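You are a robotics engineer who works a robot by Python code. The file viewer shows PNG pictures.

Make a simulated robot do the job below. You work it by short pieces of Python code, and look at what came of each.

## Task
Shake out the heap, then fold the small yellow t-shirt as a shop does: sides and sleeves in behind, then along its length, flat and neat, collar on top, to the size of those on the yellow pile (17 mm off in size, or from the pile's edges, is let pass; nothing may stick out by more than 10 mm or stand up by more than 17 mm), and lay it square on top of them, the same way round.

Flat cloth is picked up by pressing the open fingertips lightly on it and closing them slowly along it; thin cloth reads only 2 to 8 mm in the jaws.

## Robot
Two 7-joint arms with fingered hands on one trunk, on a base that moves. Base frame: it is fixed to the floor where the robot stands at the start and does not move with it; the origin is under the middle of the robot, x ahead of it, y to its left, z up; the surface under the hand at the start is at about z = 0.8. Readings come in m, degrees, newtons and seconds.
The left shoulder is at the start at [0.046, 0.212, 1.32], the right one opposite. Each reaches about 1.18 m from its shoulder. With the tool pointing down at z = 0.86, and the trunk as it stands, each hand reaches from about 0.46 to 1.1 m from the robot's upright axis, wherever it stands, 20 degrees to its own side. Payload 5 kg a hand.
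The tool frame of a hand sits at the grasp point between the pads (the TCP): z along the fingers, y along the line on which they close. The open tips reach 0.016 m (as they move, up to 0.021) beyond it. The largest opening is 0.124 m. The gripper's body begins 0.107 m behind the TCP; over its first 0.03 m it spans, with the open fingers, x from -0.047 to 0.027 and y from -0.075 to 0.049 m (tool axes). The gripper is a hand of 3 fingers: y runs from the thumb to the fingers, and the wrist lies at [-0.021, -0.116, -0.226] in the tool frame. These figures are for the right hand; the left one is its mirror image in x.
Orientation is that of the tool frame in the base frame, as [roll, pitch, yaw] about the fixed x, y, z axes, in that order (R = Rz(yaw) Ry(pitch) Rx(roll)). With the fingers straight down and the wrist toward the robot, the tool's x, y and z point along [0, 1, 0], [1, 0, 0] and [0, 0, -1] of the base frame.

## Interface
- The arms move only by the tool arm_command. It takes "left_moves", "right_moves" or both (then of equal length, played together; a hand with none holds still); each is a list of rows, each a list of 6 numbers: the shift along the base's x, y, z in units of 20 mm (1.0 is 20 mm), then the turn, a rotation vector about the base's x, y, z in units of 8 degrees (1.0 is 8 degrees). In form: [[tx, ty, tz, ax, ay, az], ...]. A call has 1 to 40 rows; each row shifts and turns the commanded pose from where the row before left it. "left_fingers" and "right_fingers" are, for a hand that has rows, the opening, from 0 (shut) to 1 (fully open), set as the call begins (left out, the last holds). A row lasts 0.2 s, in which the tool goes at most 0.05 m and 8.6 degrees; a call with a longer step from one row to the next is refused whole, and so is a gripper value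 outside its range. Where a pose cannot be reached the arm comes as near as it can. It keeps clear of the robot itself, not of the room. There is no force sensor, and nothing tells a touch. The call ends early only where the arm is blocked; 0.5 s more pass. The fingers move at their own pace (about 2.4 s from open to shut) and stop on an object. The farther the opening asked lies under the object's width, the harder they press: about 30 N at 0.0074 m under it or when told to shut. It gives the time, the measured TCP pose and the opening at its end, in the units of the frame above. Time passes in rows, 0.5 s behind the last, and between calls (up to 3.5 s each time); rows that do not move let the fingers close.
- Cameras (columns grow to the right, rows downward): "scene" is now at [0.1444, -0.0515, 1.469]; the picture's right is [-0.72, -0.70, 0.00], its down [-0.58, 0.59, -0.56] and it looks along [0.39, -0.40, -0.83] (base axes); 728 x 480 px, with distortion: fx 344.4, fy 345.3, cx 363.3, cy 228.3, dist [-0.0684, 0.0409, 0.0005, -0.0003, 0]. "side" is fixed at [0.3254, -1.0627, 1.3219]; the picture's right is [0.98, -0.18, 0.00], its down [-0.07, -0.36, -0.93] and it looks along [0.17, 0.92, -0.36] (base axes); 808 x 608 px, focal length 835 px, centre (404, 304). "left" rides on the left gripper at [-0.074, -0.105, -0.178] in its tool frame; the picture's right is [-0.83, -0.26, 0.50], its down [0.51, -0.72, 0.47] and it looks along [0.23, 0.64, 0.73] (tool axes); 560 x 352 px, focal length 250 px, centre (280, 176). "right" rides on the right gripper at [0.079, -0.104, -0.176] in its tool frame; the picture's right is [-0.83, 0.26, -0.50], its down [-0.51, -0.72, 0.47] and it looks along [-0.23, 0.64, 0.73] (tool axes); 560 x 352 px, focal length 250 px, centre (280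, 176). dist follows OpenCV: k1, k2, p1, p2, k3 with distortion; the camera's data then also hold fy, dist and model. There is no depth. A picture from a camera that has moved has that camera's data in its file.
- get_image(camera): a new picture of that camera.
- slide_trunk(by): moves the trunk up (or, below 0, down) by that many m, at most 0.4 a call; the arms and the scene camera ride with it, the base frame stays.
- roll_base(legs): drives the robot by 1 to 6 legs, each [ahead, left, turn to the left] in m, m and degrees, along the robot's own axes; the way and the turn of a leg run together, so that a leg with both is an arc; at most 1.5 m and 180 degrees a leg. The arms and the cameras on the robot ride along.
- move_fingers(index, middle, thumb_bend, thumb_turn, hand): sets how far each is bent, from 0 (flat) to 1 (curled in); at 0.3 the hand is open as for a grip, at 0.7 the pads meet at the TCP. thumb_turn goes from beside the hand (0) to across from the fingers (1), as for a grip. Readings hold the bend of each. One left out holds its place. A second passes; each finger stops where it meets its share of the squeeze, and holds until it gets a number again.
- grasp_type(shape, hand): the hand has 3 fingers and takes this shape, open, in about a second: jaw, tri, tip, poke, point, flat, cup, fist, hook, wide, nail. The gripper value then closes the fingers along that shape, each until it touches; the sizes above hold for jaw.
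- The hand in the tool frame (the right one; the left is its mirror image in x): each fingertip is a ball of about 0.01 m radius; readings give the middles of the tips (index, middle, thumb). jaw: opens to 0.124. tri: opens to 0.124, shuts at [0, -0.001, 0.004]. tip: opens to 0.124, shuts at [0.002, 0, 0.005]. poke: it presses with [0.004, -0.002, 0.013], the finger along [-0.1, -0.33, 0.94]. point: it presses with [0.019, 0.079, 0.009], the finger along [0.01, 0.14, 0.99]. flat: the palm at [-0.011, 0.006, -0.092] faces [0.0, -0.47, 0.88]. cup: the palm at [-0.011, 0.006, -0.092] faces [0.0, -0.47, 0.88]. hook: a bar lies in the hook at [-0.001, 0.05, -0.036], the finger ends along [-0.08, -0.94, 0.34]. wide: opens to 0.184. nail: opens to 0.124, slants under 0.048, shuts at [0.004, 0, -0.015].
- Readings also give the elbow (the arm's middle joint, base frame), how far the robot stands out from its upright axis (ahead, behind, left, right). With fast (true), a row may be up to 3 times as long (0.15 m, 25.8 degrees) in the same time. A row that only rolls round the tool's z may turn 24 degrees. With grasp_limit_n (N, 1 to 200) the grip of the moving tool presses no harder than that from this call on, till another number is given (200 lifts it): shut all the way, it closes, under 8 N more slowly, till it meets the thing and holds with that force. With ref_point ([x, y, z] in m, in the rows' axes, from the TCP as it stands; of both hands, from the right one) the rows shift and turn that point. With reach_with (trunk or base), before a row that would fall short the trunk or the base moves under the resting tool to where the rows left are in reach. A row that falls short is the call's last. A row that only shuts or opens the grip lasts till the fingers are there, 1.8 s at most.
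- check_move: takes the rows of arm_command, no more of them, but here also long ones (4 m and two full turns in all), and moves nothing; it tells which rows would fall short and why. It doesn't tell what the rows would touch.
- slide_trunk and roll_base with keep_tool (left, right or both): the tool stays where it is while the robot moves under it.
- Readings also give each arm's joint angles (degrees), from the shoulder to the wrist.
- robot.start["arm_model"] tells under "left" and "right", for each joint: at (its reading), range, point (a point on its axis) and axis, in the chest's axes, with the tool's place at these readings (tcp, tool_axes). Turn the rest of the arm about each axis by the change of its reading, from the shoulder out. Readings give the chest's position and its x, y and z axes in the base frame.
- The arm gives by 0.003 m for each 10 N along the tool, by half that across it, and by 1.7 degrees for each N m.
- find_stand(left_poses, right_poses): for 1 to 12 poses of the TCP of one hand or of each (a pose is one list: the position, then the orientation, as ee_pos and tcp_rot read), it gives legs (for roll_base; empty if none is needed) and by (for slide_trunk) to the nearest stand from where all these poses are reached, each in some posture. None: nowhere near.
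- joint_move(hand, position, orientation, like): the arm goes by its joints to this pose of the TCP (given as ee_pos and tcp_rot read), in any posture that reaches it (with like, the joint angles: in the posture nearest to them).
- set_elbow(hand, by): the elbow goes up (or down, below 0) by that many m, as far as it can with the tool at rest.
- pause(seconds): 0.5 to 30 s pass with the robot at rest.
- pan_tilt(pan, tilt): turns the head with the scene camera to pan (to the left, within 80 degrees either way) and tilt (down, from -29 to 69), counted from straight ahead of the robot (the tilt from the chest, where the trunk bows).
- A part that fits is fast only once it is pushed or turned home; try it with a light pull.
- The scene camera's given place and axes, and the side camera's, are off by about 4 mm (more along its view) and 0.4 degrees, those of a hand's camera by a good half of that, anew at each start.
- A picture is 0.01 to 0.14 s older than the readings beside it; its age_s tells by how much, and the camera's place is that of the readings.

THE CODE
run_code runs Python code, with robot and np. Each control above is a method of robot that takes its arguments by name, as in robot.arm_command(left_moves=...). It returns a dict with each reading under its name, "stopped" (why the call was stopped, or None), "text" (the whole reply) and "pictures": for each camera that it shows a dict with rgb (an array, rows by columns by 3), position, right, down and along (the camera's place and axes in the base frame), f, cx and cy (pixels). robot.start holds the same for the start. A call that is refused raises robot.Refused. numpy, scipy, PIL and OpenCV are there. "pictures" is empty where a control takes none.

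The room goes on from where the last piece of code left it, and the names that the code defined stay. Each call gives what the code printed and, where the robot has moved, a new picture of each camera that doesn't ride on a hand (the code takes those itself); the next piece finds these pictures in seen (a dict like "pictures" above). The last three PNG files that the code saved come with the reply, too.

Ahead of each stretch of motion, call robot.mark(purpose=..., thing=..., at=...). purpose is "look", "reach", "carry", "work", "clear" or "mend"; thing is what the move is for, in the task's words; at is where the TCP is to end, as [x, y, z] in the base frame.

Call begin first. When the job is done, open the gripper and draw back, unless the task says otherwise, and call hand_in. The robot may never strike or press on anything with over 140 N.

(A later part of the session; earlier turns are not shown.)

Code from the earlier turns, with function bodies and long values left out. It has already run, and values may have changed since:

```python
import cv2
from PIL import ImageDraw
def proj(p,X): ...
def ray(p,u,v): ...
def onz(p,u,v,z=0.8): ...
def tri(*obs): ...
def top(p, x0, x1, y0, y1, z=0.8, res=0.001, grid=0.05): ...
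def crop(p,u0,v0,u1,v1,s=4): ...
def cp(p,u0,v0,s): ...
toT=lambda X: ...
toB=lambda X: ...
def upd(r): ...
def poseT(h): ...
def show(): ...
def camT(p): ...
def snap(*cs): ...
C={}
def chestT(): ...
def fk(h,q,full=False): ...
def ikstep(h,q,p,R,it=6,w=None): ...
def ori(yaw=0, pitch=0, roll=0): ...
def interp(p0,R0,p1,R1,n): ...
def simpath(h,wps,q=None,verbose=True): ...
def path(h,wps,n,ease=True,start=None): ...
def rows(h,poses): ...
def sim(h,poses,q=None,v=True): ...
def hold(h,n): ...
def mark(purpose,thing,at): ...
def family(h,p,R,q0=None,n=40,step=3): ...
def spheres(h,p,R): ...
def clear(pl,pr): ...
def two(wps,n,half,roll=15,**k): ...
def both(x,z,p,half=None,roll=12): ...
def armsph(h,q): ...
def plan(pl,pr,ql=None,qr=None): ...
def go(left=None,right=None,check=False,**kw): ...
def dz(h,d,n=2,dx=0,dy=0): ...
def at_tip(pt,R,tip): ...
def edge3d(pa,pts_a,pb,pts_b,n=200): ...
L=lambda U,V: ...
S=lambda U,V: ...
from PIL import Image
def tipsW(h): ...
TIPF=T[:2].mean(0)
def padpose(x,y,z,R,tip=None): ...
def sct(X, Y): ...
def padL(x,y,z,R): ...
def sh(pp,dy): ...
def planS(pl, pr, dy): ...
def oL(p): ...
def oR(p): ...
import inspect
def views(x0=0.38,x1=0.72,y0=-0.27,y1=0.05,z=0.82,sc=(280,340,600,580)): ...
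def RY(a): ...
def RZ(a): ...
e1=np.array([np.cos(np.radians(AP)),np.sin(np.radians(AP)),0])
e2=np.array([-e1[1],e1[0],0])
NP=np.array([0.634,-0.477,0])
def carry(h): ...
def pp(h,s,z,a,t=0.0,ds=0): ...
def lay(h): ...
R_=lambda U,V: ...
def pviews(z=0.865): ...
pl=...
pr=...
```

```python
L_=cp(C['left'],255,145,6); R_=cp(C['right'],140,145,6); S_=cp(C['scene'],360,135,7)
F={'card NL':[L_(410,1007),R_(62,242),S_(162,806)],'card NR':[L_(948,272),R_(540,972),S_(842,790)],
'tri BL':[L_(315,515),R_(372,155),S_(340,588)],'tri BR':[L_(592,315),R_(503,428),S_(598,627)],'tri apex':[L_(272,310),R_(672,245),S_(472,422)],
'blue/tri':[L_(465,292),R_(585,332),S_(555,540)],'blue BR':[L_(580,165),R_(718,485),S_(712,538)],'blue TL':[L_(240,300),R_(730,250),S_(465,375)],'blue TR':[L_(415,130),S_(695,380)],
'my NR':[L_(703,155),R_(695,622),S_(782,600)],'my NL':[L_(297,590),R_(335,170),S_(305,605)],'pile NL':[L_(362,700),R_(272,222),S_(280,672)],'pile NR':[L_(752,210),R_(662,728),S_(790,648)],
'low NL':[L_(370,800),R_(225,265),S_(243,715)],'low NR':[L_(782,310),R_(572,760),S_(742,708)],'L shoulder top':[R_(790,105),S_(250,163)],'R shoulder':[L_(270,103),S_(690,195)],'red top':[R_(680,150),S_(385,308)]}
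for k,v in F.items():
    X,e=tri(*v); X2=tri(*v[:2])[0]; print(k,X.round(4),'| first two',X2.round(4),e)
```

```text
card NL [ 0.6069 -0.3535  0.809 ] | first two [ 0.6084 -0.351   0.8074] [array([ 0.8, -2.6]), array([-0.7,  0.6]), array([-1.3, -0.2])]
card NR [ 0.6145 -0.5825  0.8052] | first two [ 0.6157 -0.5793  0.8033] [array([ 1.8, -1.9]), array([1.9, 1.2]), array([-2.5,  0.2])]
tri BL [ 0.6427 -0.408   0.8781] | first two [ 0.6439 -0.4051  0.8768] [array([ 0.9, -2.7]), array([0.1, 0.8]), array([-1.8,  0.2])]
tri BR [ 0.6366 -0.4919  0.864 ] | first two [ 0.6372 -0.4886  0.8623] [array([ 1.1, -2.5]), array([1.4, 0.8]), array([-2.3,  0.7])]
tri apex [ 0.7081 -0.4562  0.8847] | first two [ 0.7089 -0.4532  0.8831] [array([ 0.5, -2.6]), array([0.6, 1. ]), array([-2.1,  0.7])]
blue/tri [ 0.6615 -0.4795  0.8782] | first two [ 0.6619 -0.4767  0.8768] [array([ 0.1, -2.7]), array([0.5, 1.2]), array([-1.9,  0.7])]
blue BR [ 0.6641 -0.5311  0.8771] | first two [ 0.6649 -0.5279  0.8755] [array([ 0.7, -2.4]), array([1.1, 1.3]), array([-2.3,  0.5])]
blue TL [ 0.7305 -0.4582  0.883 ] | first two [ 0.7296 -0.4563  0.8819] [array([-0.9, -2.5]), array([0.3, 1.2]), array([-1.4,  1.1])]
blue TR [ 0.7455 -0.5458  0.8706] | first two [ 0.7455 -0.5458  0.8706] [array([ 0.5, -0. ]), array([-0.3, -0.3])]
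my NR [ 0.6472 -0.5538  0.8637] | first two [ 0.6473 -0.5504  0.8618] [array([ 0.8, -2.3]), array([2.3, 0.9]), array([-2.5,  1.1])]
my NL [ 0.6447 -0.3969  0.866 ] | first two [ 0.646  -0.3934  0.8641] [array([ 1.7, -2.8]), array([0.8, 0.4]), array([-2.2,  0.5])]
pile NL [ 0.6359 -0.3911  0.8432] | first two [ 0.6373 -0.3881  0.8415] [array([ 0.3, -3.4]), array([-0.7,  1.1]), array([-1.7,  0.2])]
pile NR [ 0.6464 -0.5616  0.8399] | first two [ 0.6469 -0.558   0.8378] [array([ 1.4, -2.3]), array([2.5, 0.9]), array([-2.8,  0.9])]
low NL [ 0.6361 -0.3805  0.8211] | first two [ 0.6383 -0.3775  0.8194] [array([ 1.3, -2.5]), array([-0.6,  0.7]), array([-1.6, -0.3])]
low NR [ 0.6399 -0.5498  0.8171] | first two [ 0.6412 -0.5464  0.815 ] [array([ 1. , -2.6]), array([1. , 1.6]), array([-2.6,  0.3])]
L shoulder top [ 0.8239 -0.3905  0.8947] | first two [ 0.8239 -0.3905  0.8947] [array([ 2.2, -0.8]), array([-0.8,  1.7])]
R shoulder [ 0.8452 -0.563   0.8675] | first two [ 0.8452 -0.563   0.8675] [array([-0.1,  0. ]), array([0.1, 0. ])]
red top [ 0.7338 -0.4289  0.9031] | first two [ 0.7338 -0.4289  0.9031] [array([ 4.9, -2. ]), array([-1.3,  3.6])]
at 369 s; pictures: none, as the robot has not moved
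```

```python
L_=cp(C['left'],0,0,2); S_=lambda u,v:(C['scene'],u,v)
print('cab far-left top',tri(L_(620,278),S_(509,128)))
print('box far-left top',tri(L_(668,232),S_(535,138)))
print('box near-left top',tri(L_(800,233),S_(560,191)))
print('cab near-left top',onz(C['scene'],553,226,0.83))
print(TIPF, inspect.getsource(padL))
for yw in (-60,-75,-85):
  for yr in (35,50):
    RLf=ori(yw,22,3); RRf=ori(yr,22,-3)
    pl=path('left',[padL(0.72,-0.30,0.93,ori((yw-35)/2,22,3)),padL(0.81,-0.32,0.862,RLf)],14)
    pr=path('right',[padpose(0.79,-0.615,0.91,RRf)],14)
    print(yw,yr); ql,qr=plan(pl,pr)
    A,r_=armsph('right',qr); print('   right spheres',np.c_[A,r_][4:13].round(2).tolist())
```

```text
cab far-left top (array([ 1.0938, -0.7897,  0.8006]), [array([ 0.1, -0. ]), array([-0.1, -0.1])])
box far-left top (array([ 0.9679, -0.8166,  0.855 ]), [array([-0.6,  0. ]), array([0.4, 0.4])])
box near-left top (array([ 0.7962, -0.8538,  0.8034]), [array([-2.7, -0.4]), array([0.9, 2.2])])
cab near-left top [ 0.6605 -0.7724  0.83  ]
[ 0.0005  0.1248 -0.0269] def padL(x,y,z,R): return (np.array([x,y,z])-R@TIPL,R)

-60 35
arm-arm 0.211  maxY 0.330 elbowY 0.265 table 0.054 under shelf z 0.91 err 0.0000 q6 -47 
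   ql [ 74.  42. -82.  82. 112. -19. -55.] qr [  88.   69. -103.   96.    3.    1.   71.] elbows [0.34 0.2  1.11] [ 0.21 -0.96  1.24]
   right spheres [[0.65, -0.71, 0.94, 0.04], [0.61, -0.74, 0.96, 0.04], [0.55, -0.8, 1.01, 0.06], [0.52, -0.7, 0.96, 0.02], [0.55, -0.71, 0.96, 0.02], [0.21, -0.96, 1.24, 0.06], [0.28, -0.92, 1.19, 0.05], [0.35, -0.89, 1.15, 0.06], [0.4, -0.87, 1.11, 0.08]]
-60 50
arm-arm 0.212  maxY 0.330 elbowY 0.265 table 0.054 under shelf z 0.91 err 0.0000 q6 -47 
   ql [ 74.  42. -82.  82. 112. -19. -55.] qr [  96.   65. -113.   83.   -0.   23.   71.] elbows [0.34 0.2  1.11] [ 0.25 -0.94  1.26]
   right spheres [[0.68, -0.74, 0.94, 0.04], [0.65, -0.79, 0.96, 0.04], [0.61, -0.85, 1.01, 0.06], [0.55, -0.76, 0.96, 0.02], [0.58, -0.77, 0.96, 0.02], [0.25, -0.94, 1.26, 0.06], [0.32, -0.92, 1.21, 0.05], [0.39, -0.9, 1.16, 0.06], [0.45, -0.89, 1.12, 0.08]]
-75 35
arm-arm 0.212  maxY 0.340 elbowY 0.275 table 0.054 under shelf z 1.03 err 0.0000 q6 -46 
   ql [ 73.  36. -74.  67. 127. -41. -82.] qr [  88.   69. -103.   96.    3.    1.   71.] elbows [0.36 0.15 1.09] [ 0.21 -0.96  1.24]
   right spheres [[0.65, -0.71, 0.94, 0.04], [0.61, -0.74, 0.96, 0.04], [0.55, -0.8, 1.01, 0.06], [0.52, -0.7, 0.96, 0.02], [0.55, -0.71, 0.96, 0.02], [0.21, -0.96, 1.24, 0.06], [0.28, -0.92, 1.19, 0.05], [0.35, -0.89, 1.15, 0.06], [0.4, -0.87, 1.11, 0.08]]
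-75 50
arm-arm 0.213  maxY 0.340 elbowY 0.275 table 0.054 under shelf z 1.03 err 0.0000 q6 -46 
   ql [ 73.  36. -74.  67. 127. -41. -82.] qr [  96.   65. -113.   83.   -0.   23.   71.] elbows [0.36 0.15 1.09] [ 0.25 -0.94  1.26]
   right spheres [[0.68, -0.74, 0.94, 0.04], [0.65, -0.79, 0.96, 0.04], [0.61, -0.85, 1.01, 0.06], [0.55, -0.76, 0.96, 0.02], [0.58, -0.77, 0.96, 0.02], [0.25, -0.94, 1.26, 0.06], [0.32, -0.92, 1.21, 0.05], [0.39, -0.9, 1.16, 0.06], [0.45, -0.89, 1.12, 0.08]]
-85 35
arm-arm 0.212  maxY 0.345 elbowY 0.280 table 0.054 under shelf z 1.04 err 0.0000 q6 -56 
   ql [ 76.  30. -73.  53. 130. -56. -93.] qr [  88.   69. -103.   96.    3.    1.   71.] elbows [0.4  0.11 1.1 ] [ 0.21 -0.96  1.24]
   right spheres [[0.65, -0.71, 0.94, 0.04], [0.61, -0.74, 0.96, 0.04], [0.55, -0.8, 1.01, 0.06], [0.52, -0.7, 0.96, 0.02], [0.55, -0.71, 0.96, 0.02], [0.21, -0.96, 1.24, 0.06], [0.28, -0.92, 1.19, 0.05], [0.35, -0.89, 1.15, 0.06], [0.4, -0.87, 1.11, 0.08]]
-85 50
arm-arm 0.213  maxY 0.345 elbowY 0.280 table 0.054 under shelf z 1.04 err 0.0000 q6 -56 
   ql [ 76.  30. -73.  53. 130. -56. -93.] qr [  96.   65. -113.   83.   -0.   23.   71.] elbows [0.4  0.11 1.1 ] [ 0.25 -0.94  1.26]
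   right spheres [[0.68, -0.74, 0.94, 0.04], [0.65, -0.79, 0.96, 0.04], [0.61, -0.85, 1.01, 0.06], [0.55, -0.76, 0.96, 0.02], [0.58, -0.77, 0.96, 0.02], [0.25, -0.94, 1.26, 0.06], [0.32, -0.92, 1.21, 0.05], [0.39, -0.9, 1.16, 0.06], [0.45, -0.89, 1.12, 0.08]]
at 369 s; pictures: none, as the robot has not moved
```

```python
RLf=ori(-72,22,3); RRf=ori(48,22,-3)
pl=path('left',[padL(0.76,-0.33,0.965,ori(-42,24,0)),padL(0.81,-0.305,0.91,ori(-60,22,3)),padL(0.815,-0.315,0.866,RLf)],14)
pr=path('right',[padpose(0.74,-0.60,0.96,ori(43,24,0)),padpose(0.79,-0.615,0.895,RRf)],14)
plan(pl,pr)
mark('reach','small yellow t-shirt',pl[-1][0])
for h in ('left','right'):
    upd(robot.grasp_type(shape='flat',hand=h)); upd(robot.move_fingers(index=0,middle=0,hand=h))
r=go(left=pl,right=pr)
pviews(); print(tipsW('left'),tipsW('right'))
```

```text
arm-arm 0.207  maxY 0.303 elbowY 0.238 table 0.058 under shelf z 1.04 err 0.0000 q6 -47 
   ql [ 72.  37. -71.  70. 122. -39. -77.] qr [  93.   65. -111.   83.    1.   21.   69.] elbows [0.35 0.16 1.09] [ 0.25 -0.94  1.25]
left meas-cmd mm [ 1.2 -1.3 -0.9] deg [-0.3 -0.1  0.2] tips [[-0.0157, 0.1179, -0.0299], [0.015, 0.1308, -0.024], [-0.0513, 0.0683, -0.0583]] bend [0.0, 0.0, 0.32, 0.0]
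right meas-cmd mm [ 0.8  0.8 -0.9] deg [0.  0.5 0.1] tips [[0.0158, 0.1197, -0.03], [-0.015, 0.1314, -0.0241], [0.0517, 0.0687, -0.0567]] bend [0.0, 0.0, 0.7, 0.01]
t 376.5 stopped None base [-0.1217, -0.2869, -19.8] chest [ 0.0076 -0.311   1.3258]
left p [ 0.7853 -0.2152  0.7934] y [ 0.29 -0.88  0.38] z [ 0.17 -0.34 -0.92] gap 0.0512 elbow [0.346 0.155 1.069] q [68.5, 36.0, -65.5, 69.4, 117.5, -40.9, -75.1]
right p [ 0.7215 -0.694   0.8224] y [0.62 0.69 0.37] z [ 0.28  0.24 -0.93] gap 0.0515 elbow [ 0.251 -0.939  1.245] q [93.5, 64.4, -110.9, 83.2, 0.5, 20.8, 69.9]
[[ 0.7995 -0.3138  0.8649]
 [ 0.8331 -0.317   0.8659]
 [ 0.7469 -0.2722  0.8707]] [[ 0.776  -0.608   0.8938]
 [ 0.8074 -0.6195  0.8939]
 [ 0.7105 -0.6252  0.8982]]
at 377 s; pictures: scene, side, b.png, c.png, a.png
```

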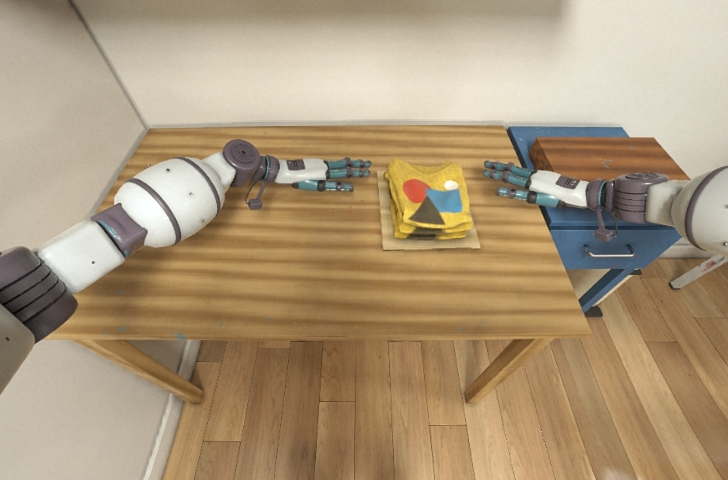

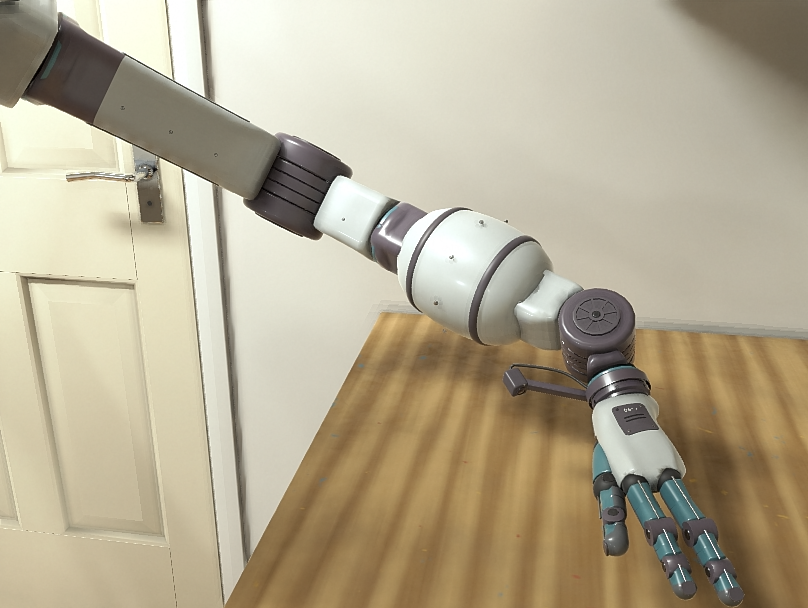

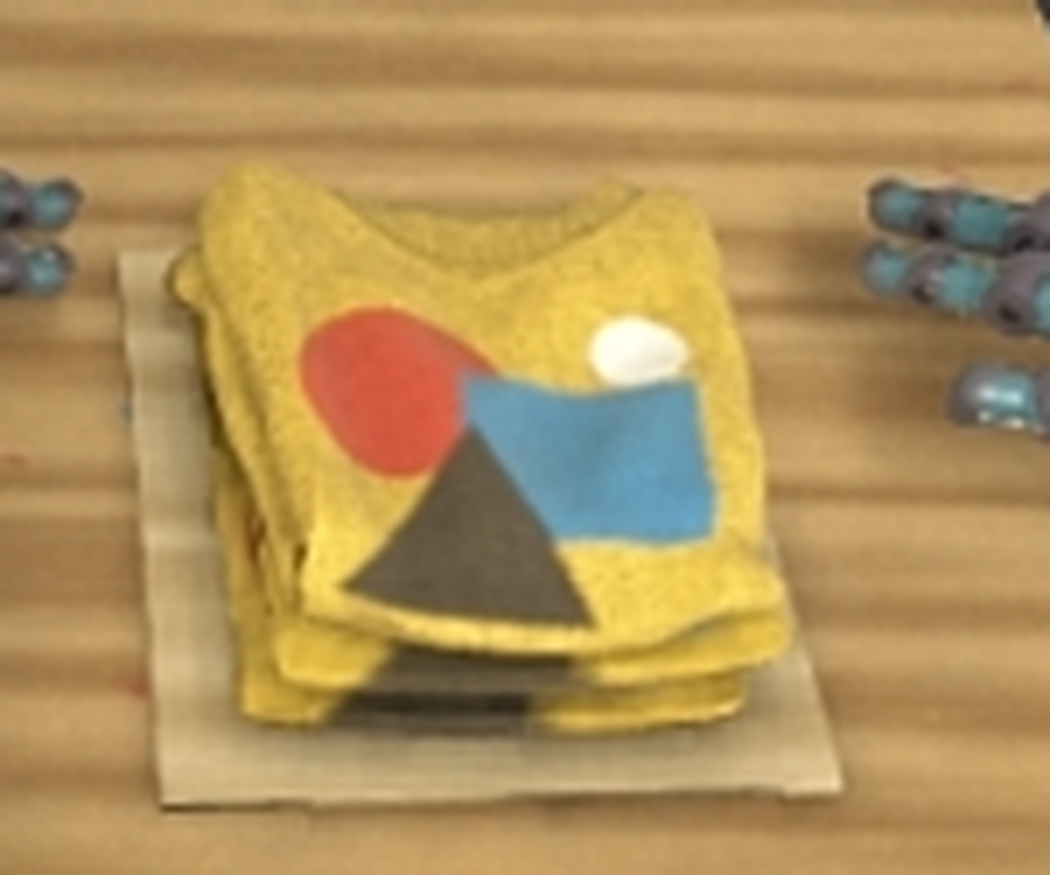

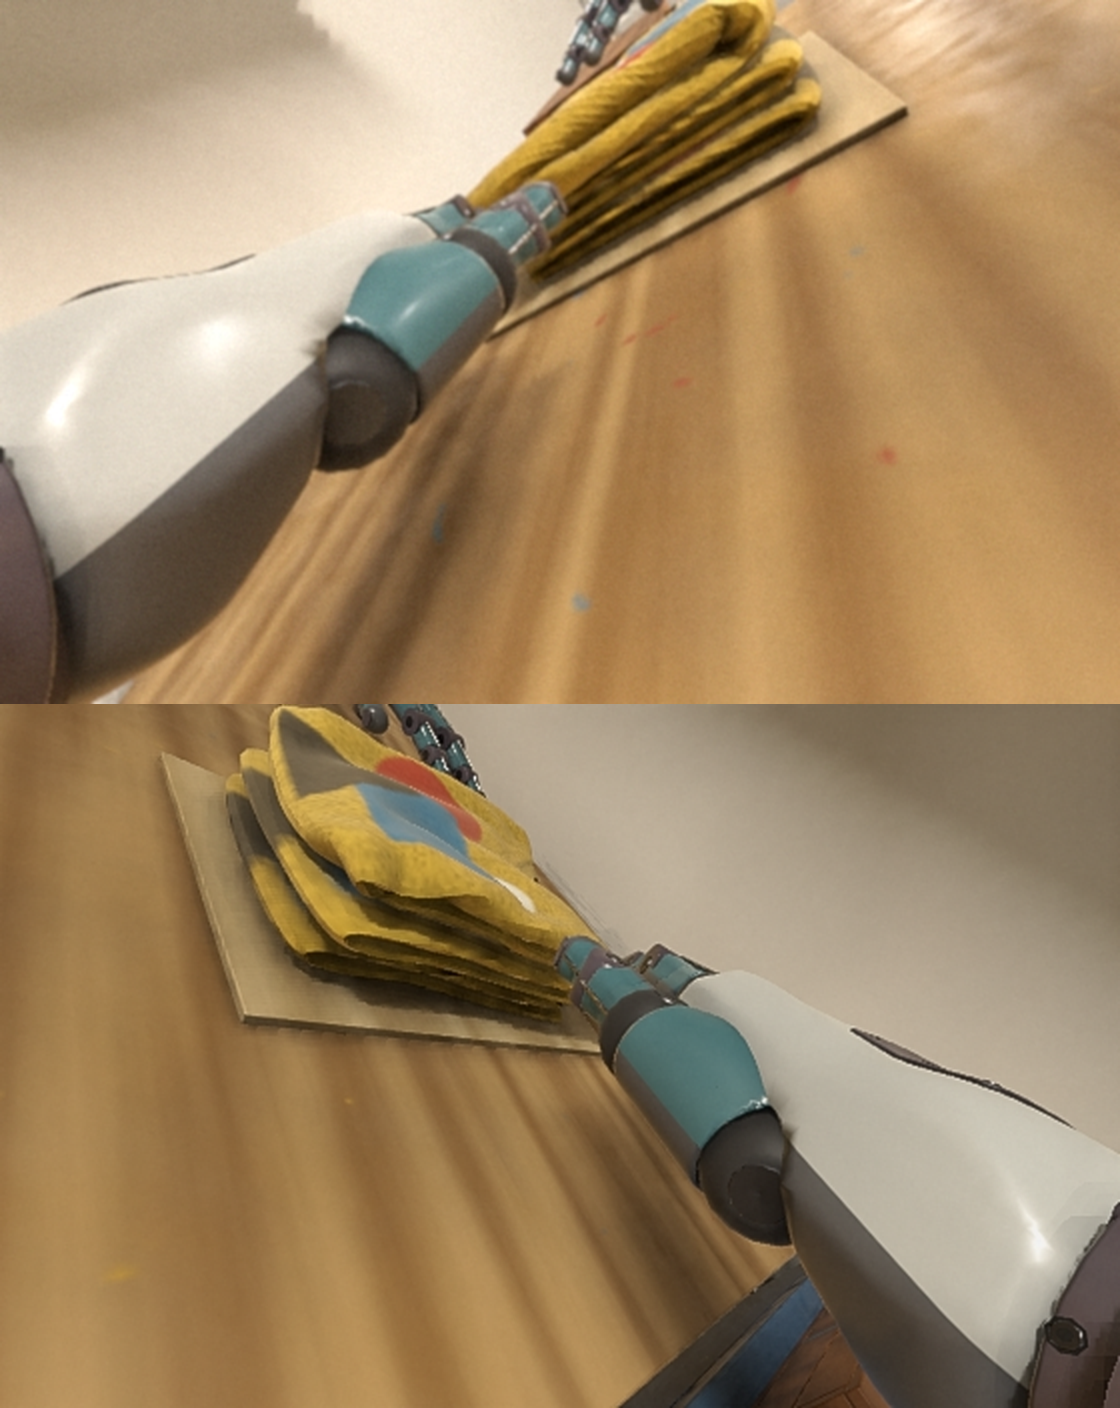

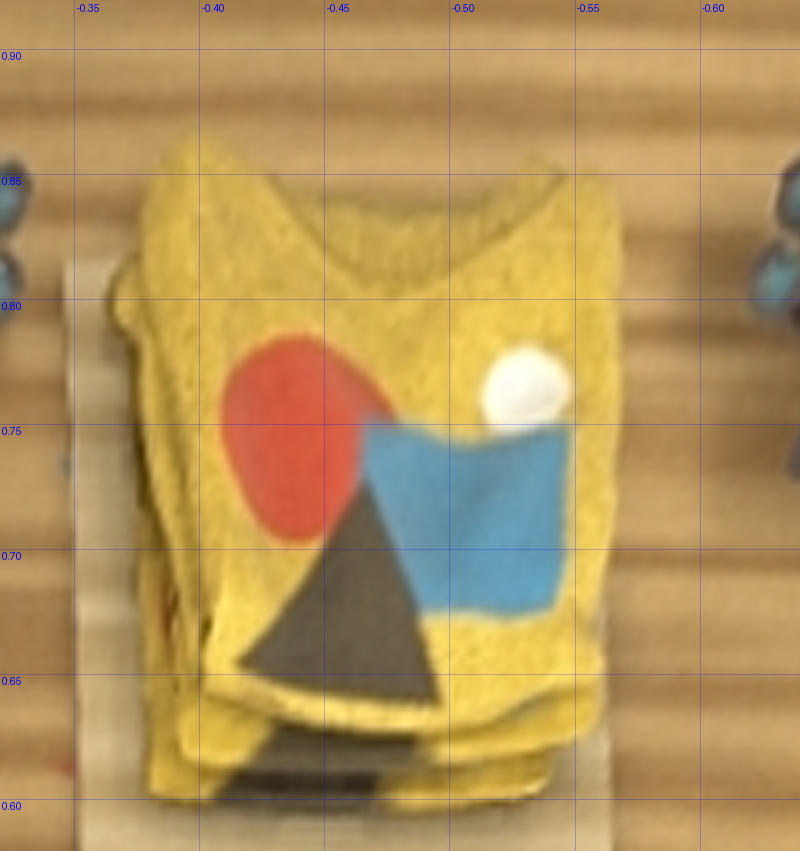

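```python
def sidev(p,t,s0=-0.03,s1=0.26,z0=0.79,z1=0.92,res=0.00027):
    ss=np.arange(s0,s1,res); zs=np.arange(z1,z0,-res); S,Z=np.meshgrid(ss,zs)
    P=NP+S[...,None]*e1+t*e2+Z[...,None]*np.array([0,0,1.])
    uv=proj(p,P).astype(np.float32)
    I=Image.fromarray(cv2.remap(np.ascontiguousarray(p['rgb']),uv[...,0],uv[...,1],cv2.INTER_CUBIC)); D=ImageDraw.Draw(I,'RGBA')
    for z in np.arange(0.80,z1,0.01):
        r=(z1-z)/res; D.line([(0,r),(I.width,r)],fill=(0,0,255,50)); D.text((2,r),'%.2f'%z,fill=(0,0,255,255))
    for s in np.arange(0,s1,0.05):
        c=(s-s0)/res; D.line([(c,0),(c,I.height)],fill=(0,0,255,50)); D.text((c+2,2),'%.2f'%s,fill=(0,0,255,255))
    return I
def sides(tl=0.087,tr=-0.087,name='a.png'):
    a=sidev(C['left'],tl); b=sidev(C['right'],tr)
    I=Image.new('RGB',(a.width,a.height*2)); I.paste(a,(0,0)); I.paste(b,(0,a.height)); I.save(name)
sides(); print(C['left']['position'],C['right']['position'])
```

```text
[ 0.6519 -0.0837  0.9136] [ 0.541  -0.7503  0.9538]
at 377 s; pictures: a.png
```

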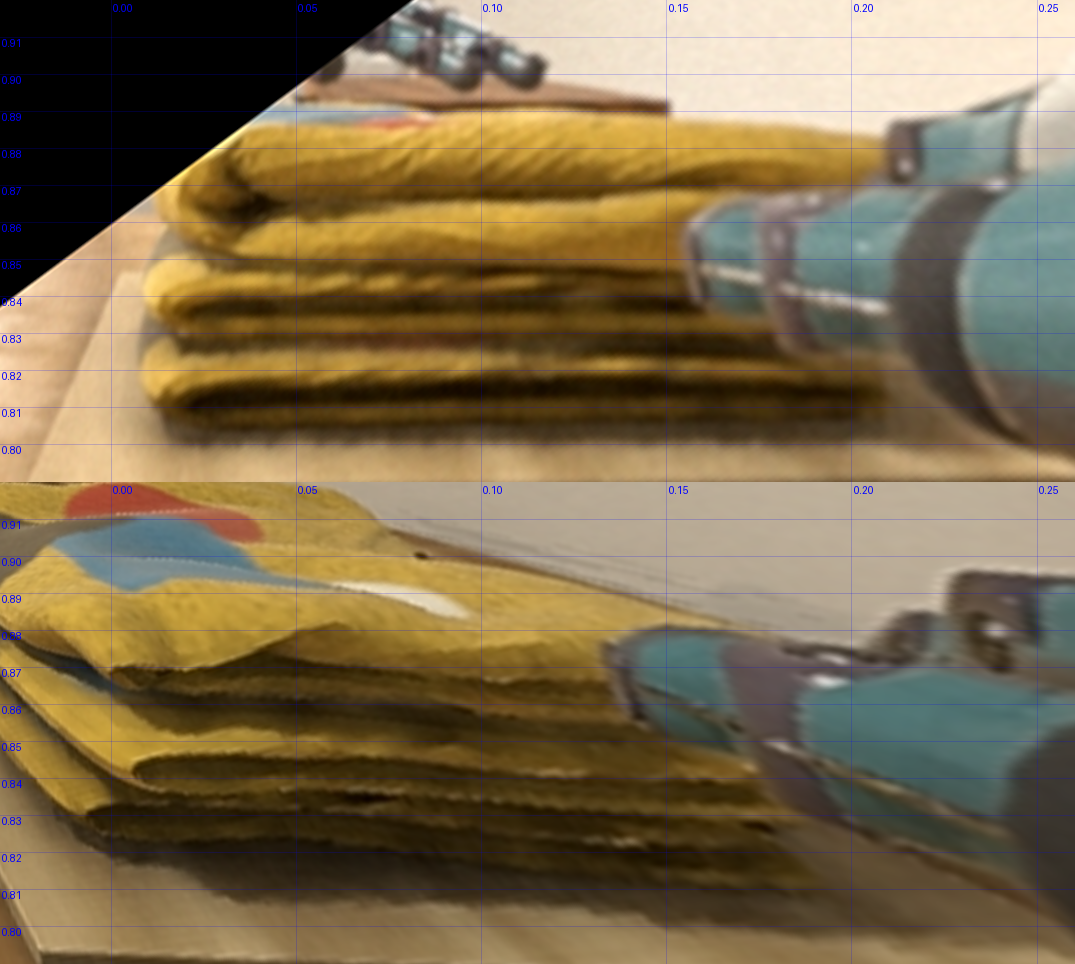

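```python
RRf=ori(68,22,-3); RLf=ori(-68,22,3)
pl=path('left',[padL(0.806,-0.338,0.859,RLf)],5); pl+=path('left',[padL(0.805,-0.371,0.859,RLf)],5,start=pl[-1])
pr=path('right',[padpose(0.794,-0.585,0.872,RRf)],6); pr+=path('right',[padpose(0.795,-0.556,0.872,RRf)],4,start=pr[-1])
plan(pl,pr)
mark('work','small yellow t-shirt',pl[-1][0])
r=go(left=pl,right=pr)
pviews(); print(tipsW('left'),tipsW('right')); sides(name='c.png')
```

```text
arm-arm 0.308  maxY 0.230 elbowY 0.165 table 0.051 under shelf z 1.03 err 0.0000 q6 -40 
   ql [ 69.  35. -71.  76. 110. -30. -63.] qr [  93.   52. -112.   64.   -4.   44.   66.] elbows [0.35 0.15 1.07] [ 0.33 -0.88  1.22]
left meas-cmd mm [ 0.5 -1.5 -0.9] deg [ 0.1  0.  -0.1] tips [[-0.0157, 0.1179, -0.0299], [0.015, 0.1308, -0.024], [-0.0513, 0.0683, -0.0583]] bend [0.0, 0.0, 0.32, 0.0]
right meas-cmd mm [ 0.4  0.5 -1. ] deg [-0.1  0.1 -0.1] tips [[0.0158, 0.1197, -0.03], [-0.015, 0.1314, -0.0241], [0.0517, 0.0687, -0.0567]] bend [0.0, 0.0, 0.7, 0.01]
t 379.0 stopped None base [-0.1218, -0.2869, -19.8] chest [ 0.0061 -0.3111  1.3268]
left p [ 0.7677 -0.2737  0.7864] y [ 0.35 -0.86  0.37] z [ 0.19 -0.33 -0.93] gap 0.0512 elbow [0.352 0.148 1.071] q [69.6, 35.1, -71.8, 75.2, 110.9, -30.5, -63.6]
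right p [ 0.7576 -0.6542  0.7993] y [0.35 0.86 0.37] z [ 0.19  0.33 -0.93] gap 0.0515 elbow [ 0.334 -0.877  1.22 ] q [92.8, 51.5, -112.7, 63.8, -2.8, 44.1, 65.9]
[[ 0.7884 -0.3717  0.8573]
 [ 0.8222 -0.3727  0.8581]
 [ 0.7332 -0.3336  0.8634]] [[ 0.7793 -0.5549  0.871 ]
 [ 0.8128 -0.555   0.8713]
 [ 0.7235 -0.5933  0.875 ]]
at 379 s; pictures: scene, side, b.png, a.png, c.png
```

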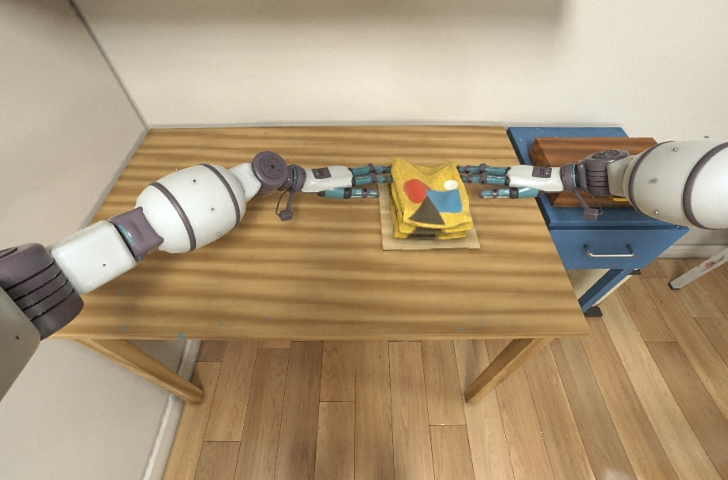

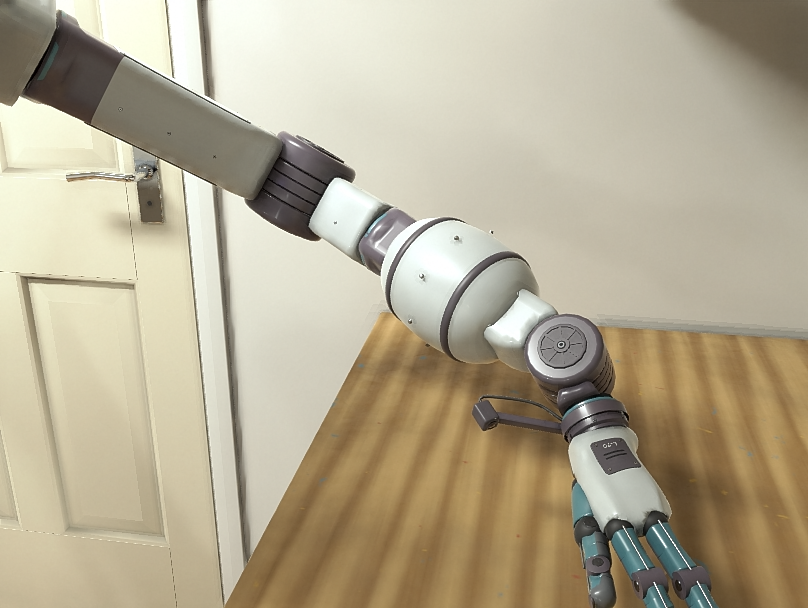

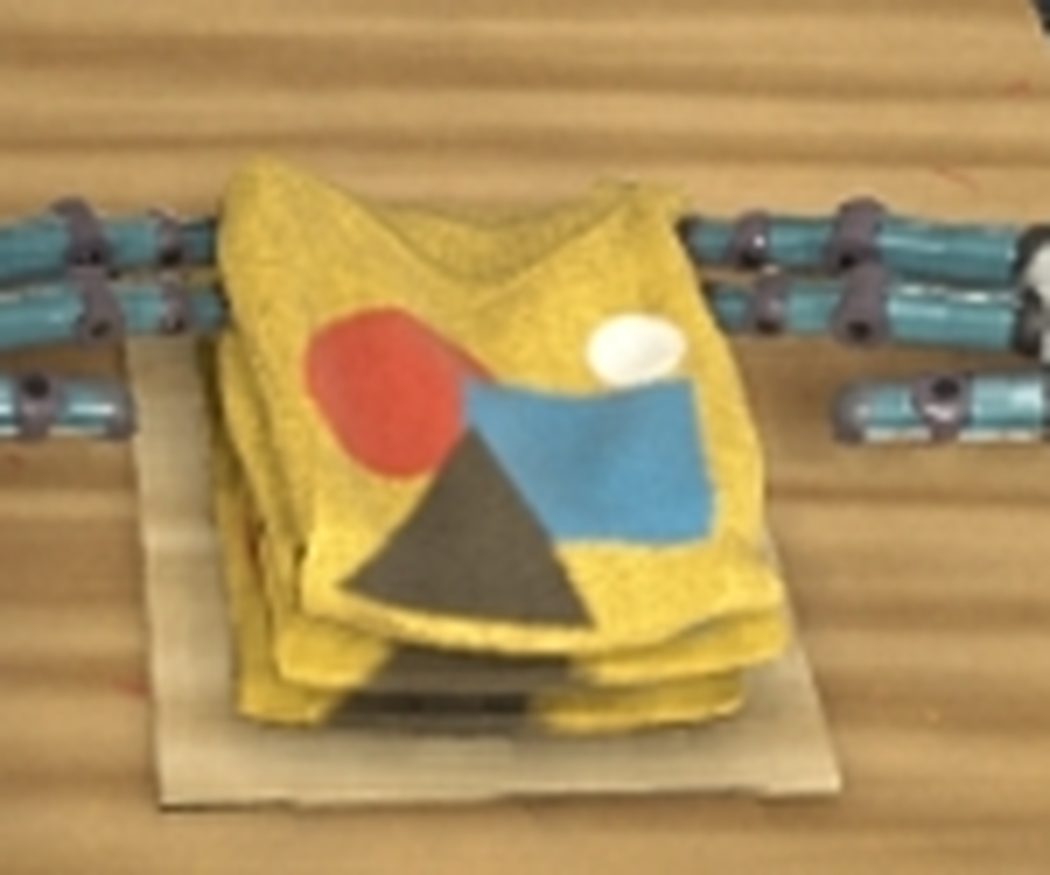

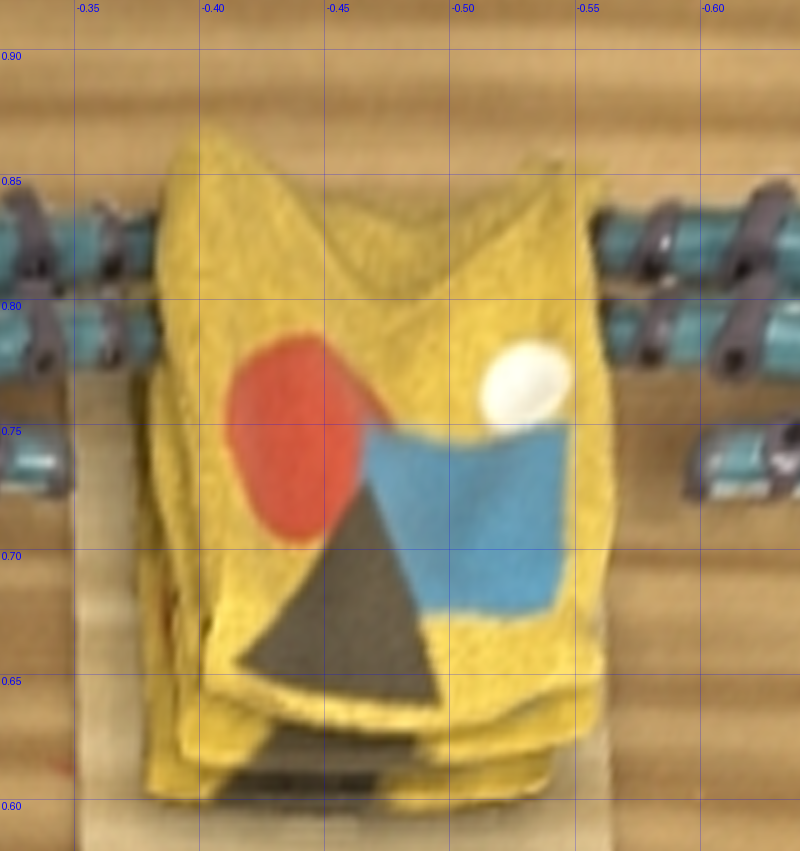

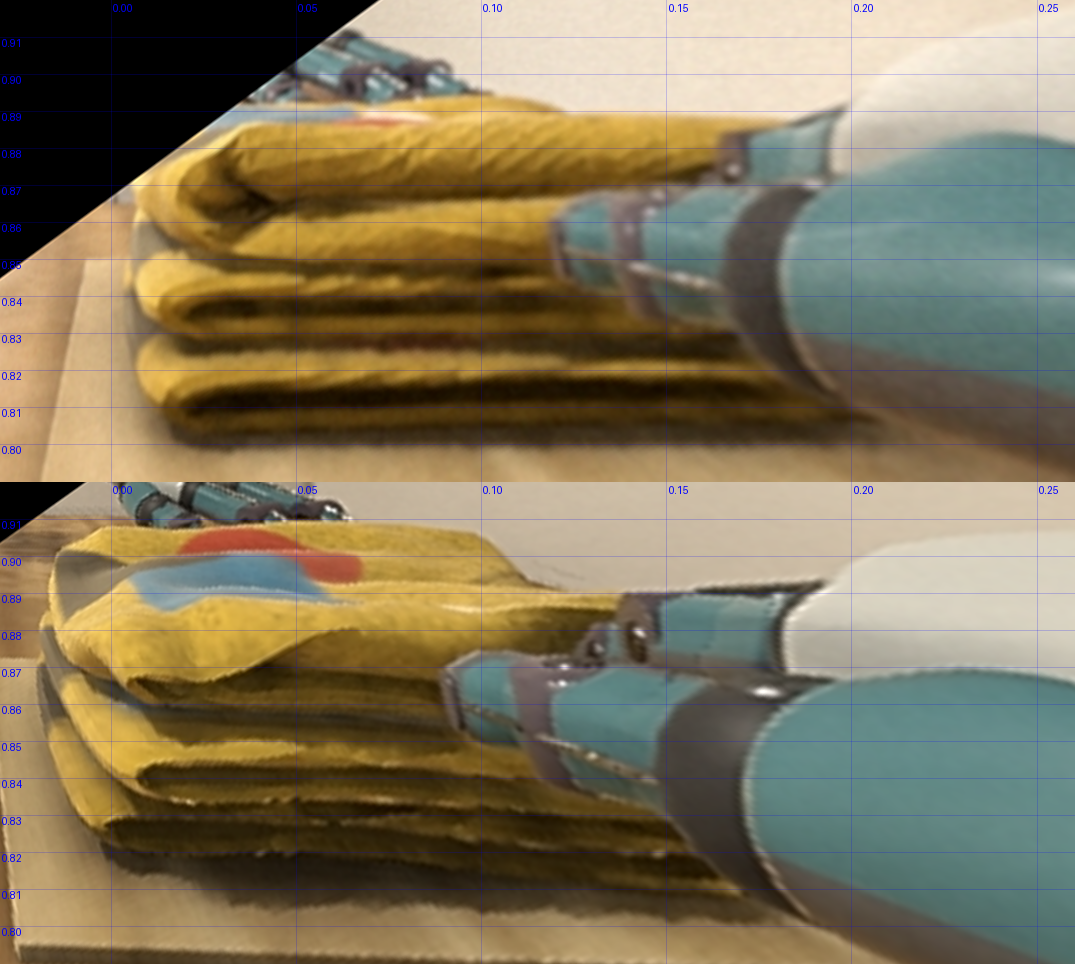

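```python
RLp=ori(-68,25,2); RRp=ori(68,25,-2)
pl=path('left',[padL(0.803,-0.350,0.862,RLf),padL(0.799,-0.348,0.878,RLf)],4); pl+=path('left',[padL(0.797,-0.376,0.880,RLf)],4,start=pl[-1])
pr=hold('right',8)
pl+=path('left',[padL(0.80,-0.362,0.895,RLf),padL(0.803,-0.385,0.915,RLp),padL(0.806,-0.412,0.905,RLp),padL(0.806,-0.415,0.871,RLp)],12,start=pl[-1])
pr+=path('right',[padpose(0.798,-0.567,0.888,RRf),padpose(0.805,-0.545,0.912,RRp),padpose(0.812,-0.522,0.902,RRp),padpose(0.812,-0.519,0.873,RRp)],12,start=pr[-1])
plan(pl,pr)
mark('work','small yellow t-shirt',pl[-1][0])
r=go(left=pl,right=pr)
pviews(); print(tipsW('left'),tipsW('right')); sides(name='c.png')
```

```text
arm-arm 0.225  maxY 0.237 elbowY 0.172 table 0.051 under shelf z 1.06 err 0.0000 q6 -32 
   ql [ 69.  32. -71.  74. 112. -29. -64.] qr [  91.   48. -110.   61.   -0.   45.   65.] elbows [0.36 0.12 1.06] [ 0.35 -0.85  1.2 ]
left meas-cmd mm [ 0.6 -1.8 -1. ] deg [-0.2 -0.1  0.3] tips [[-0.0157, 0.1179, -0.0299], [0.015, 0.1308, -0.024], [-0.0513, 0.0683, -0.0583]] bend [0.0, 0.0, 0.32, 0.0]
right meas-cmd mm [ 0.6  0.8 -0.7] deg [ 0.   0.3 -0.1] tips [[0.0158, 0.1197, -0.03], [-0.015, 0.1314, -0.0241], [0.0517, 0.0687, -0.0567]] bend [0.0, 0.0, 0.7, 0.01]
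t 383.4 stopped None base [-0.1218, -0.2869, -19.8] chest [ 0.0067 -0.311   1.3262]
left p [ 0.7698 -0.3219  0.7929] y [ 0.34 -0.84  0.43] z [ 0.19 -0.38 -0.9 ] gap 0.0512 elbow [0.361 0.125 1.059] q [69.2, 31.8, -71.3, 74.6, 111.9, -28.4, -63.8]
right p [ 0.7758 -0.6132  0.7952] y [0.34 0.84 0.42] z [ 0.19  0.38 -0.91] gap 0.0515 elbow [ 0.351 -0.855  1.201] q [90.5, 47.8, -109.7, 60.8, -1.1, 45.1, 65.9]
[[ 0.7902 -0.4153  0.8696]
 [ 0.824  -0.4163  0.8707]
 [ 0.7349 -0.3771  0.8731]] [[ 0.7967 -0.5179  0.8724]
 [ 0.8301 -0.5178  0.8728]
 [ 0.7412 -0.5568  0.8742]]
at 384 s; pictures: scene, side, b.png, a.png, c.png
```

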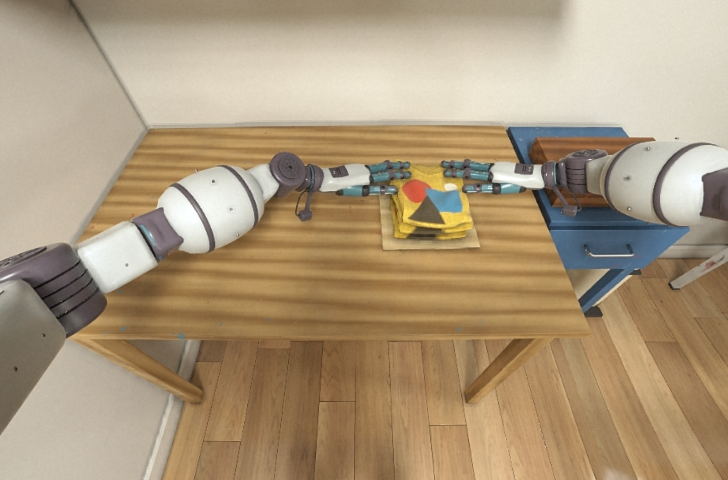

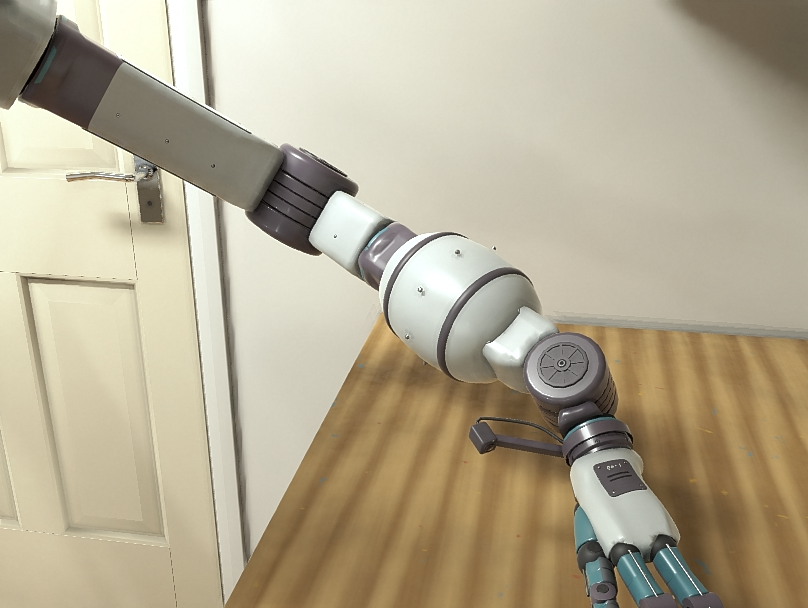

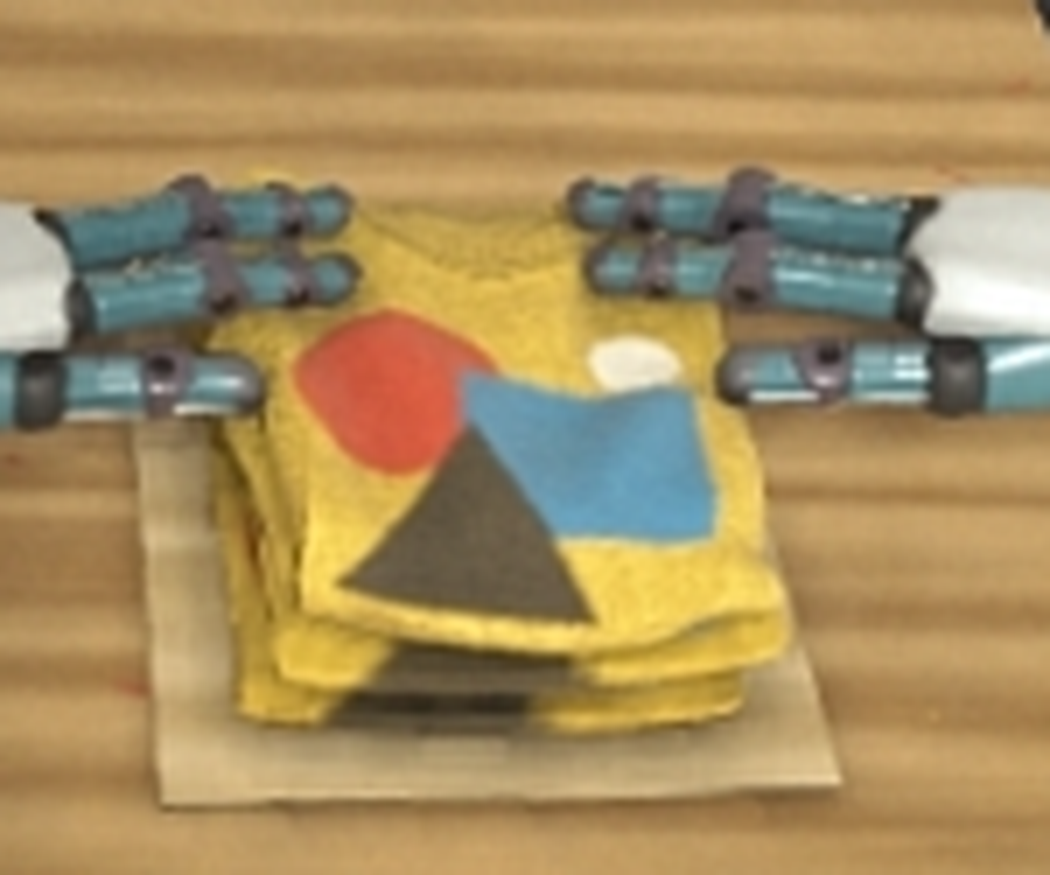

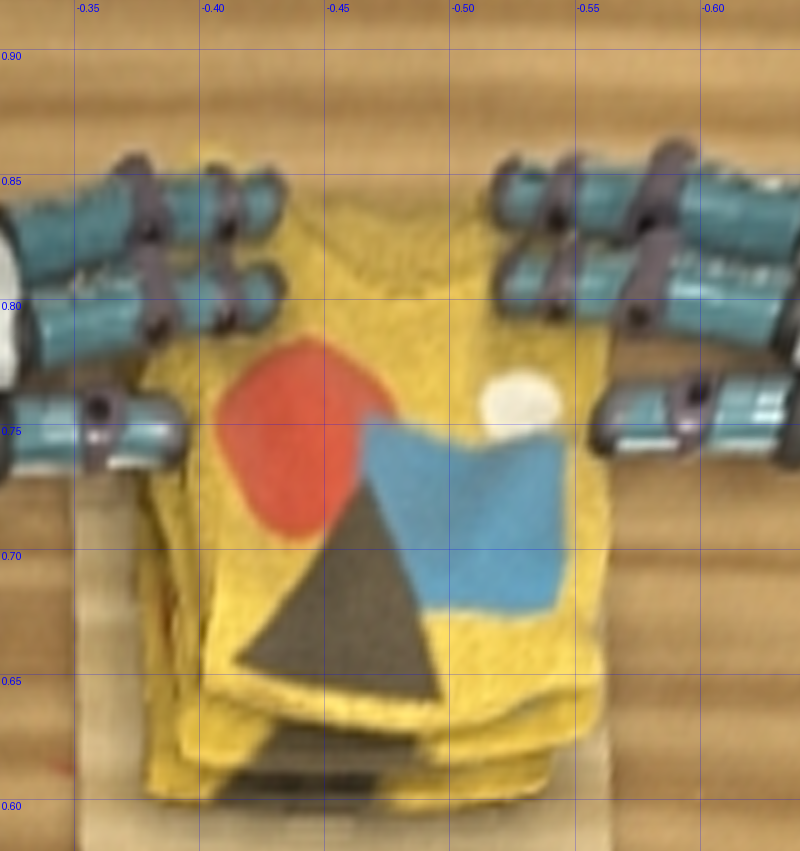

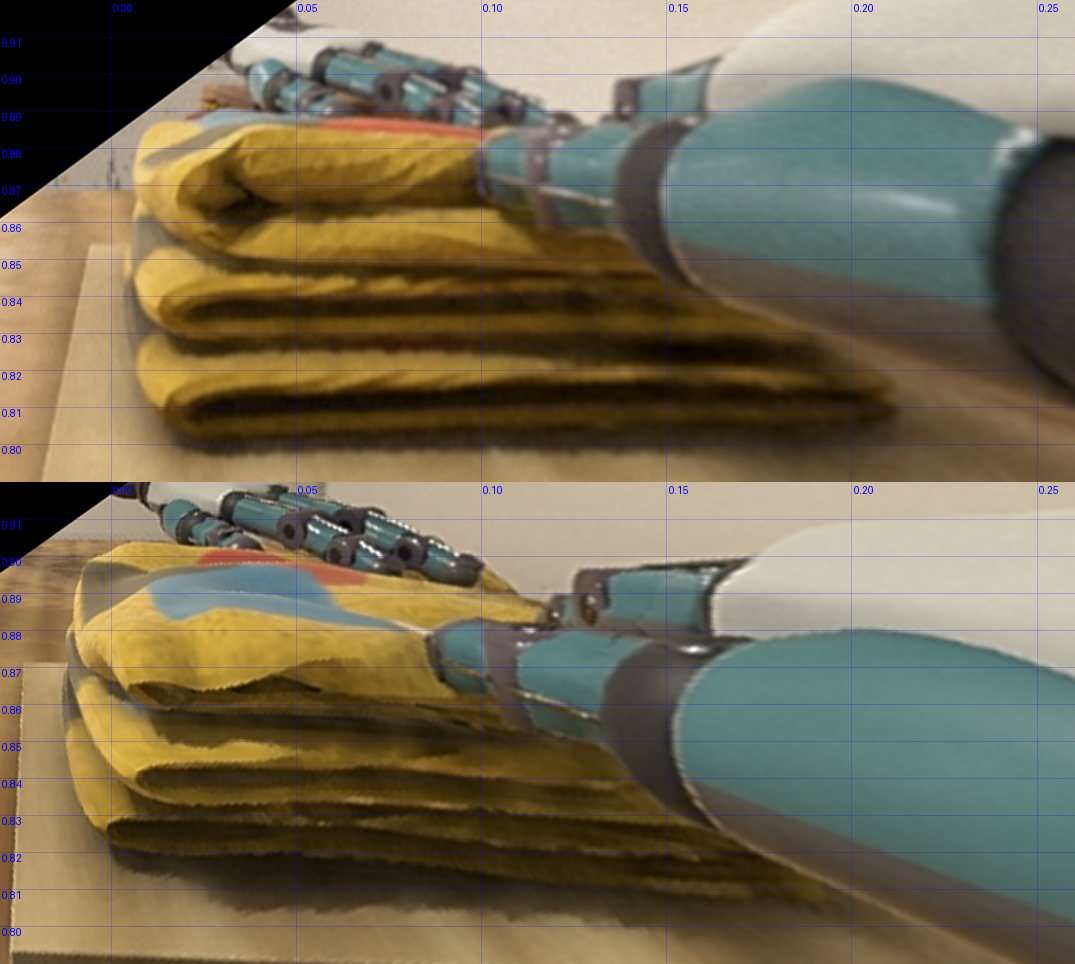

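```python
r=go(left=dz('left',-0.006,2),right=dz('right',-0.006,2))
print(tipsW('left'),tipsW('right'))
```

```text
left meas-cmd mm [ 0.9 -1.4 -0.7] deg [-0.3 -0.1  0.3] tips [[-0.0153, 0.1194, -0.0314], [0.0154, 0.1309, -0.025], [-0.0513, 0.0683, -0.0583]] bend [0.0, 0.0, 0.32, 0.0]
right meas-cmd mm [ 0.4  0.5 -0.1] deg [ 0.2  0.3 -0.1] tips [[0.0165, 0.1184, -0.0314], [-0.015, 0.1314, -0.0241], [0.0517, 0.0687, -0.0567]] bend [0.0, 0.0, 0.7, 0.01]
t 384.5 stopped None base [-0.1218, -0.2869, -19.8] chest [ 0.0064 -0.3109  1.3262]
left p [ 0.7701 -0.3214  0.7872] y [ 0.34 -0.84  0.43] z [ 0.19 -0.38 -0.9 ] gap 0.0512 elbow [0.359 0.121 1.055] q [68.6, 31.4, -70.6, 73.8, 112.3, -28.7, -64.9]
right p [ 0.7756 -0.6135  0.7898] y [0.34 0.84 0.42] z [ 0.19  0.38 -0.91] gap 0.0517 elbow [ 0.352 -0.852  1.196] q [89.7, 47.5, -109.3, 60.1, -0.8, 45.4, 65.3]
[[ 0.791  -0.4153  0.8661]
 [ 0.8244 -0.4153  0.8662]
 [ 0.7351 -0.3765  0.8674]] [[ 0.7951 -0.5198  0.868 ]
 [ 0.8299 -0.5184  0.8677]
 [ 0.741  -0.5574  0.869 ]]
at 385 s; pictures: scene, side
```

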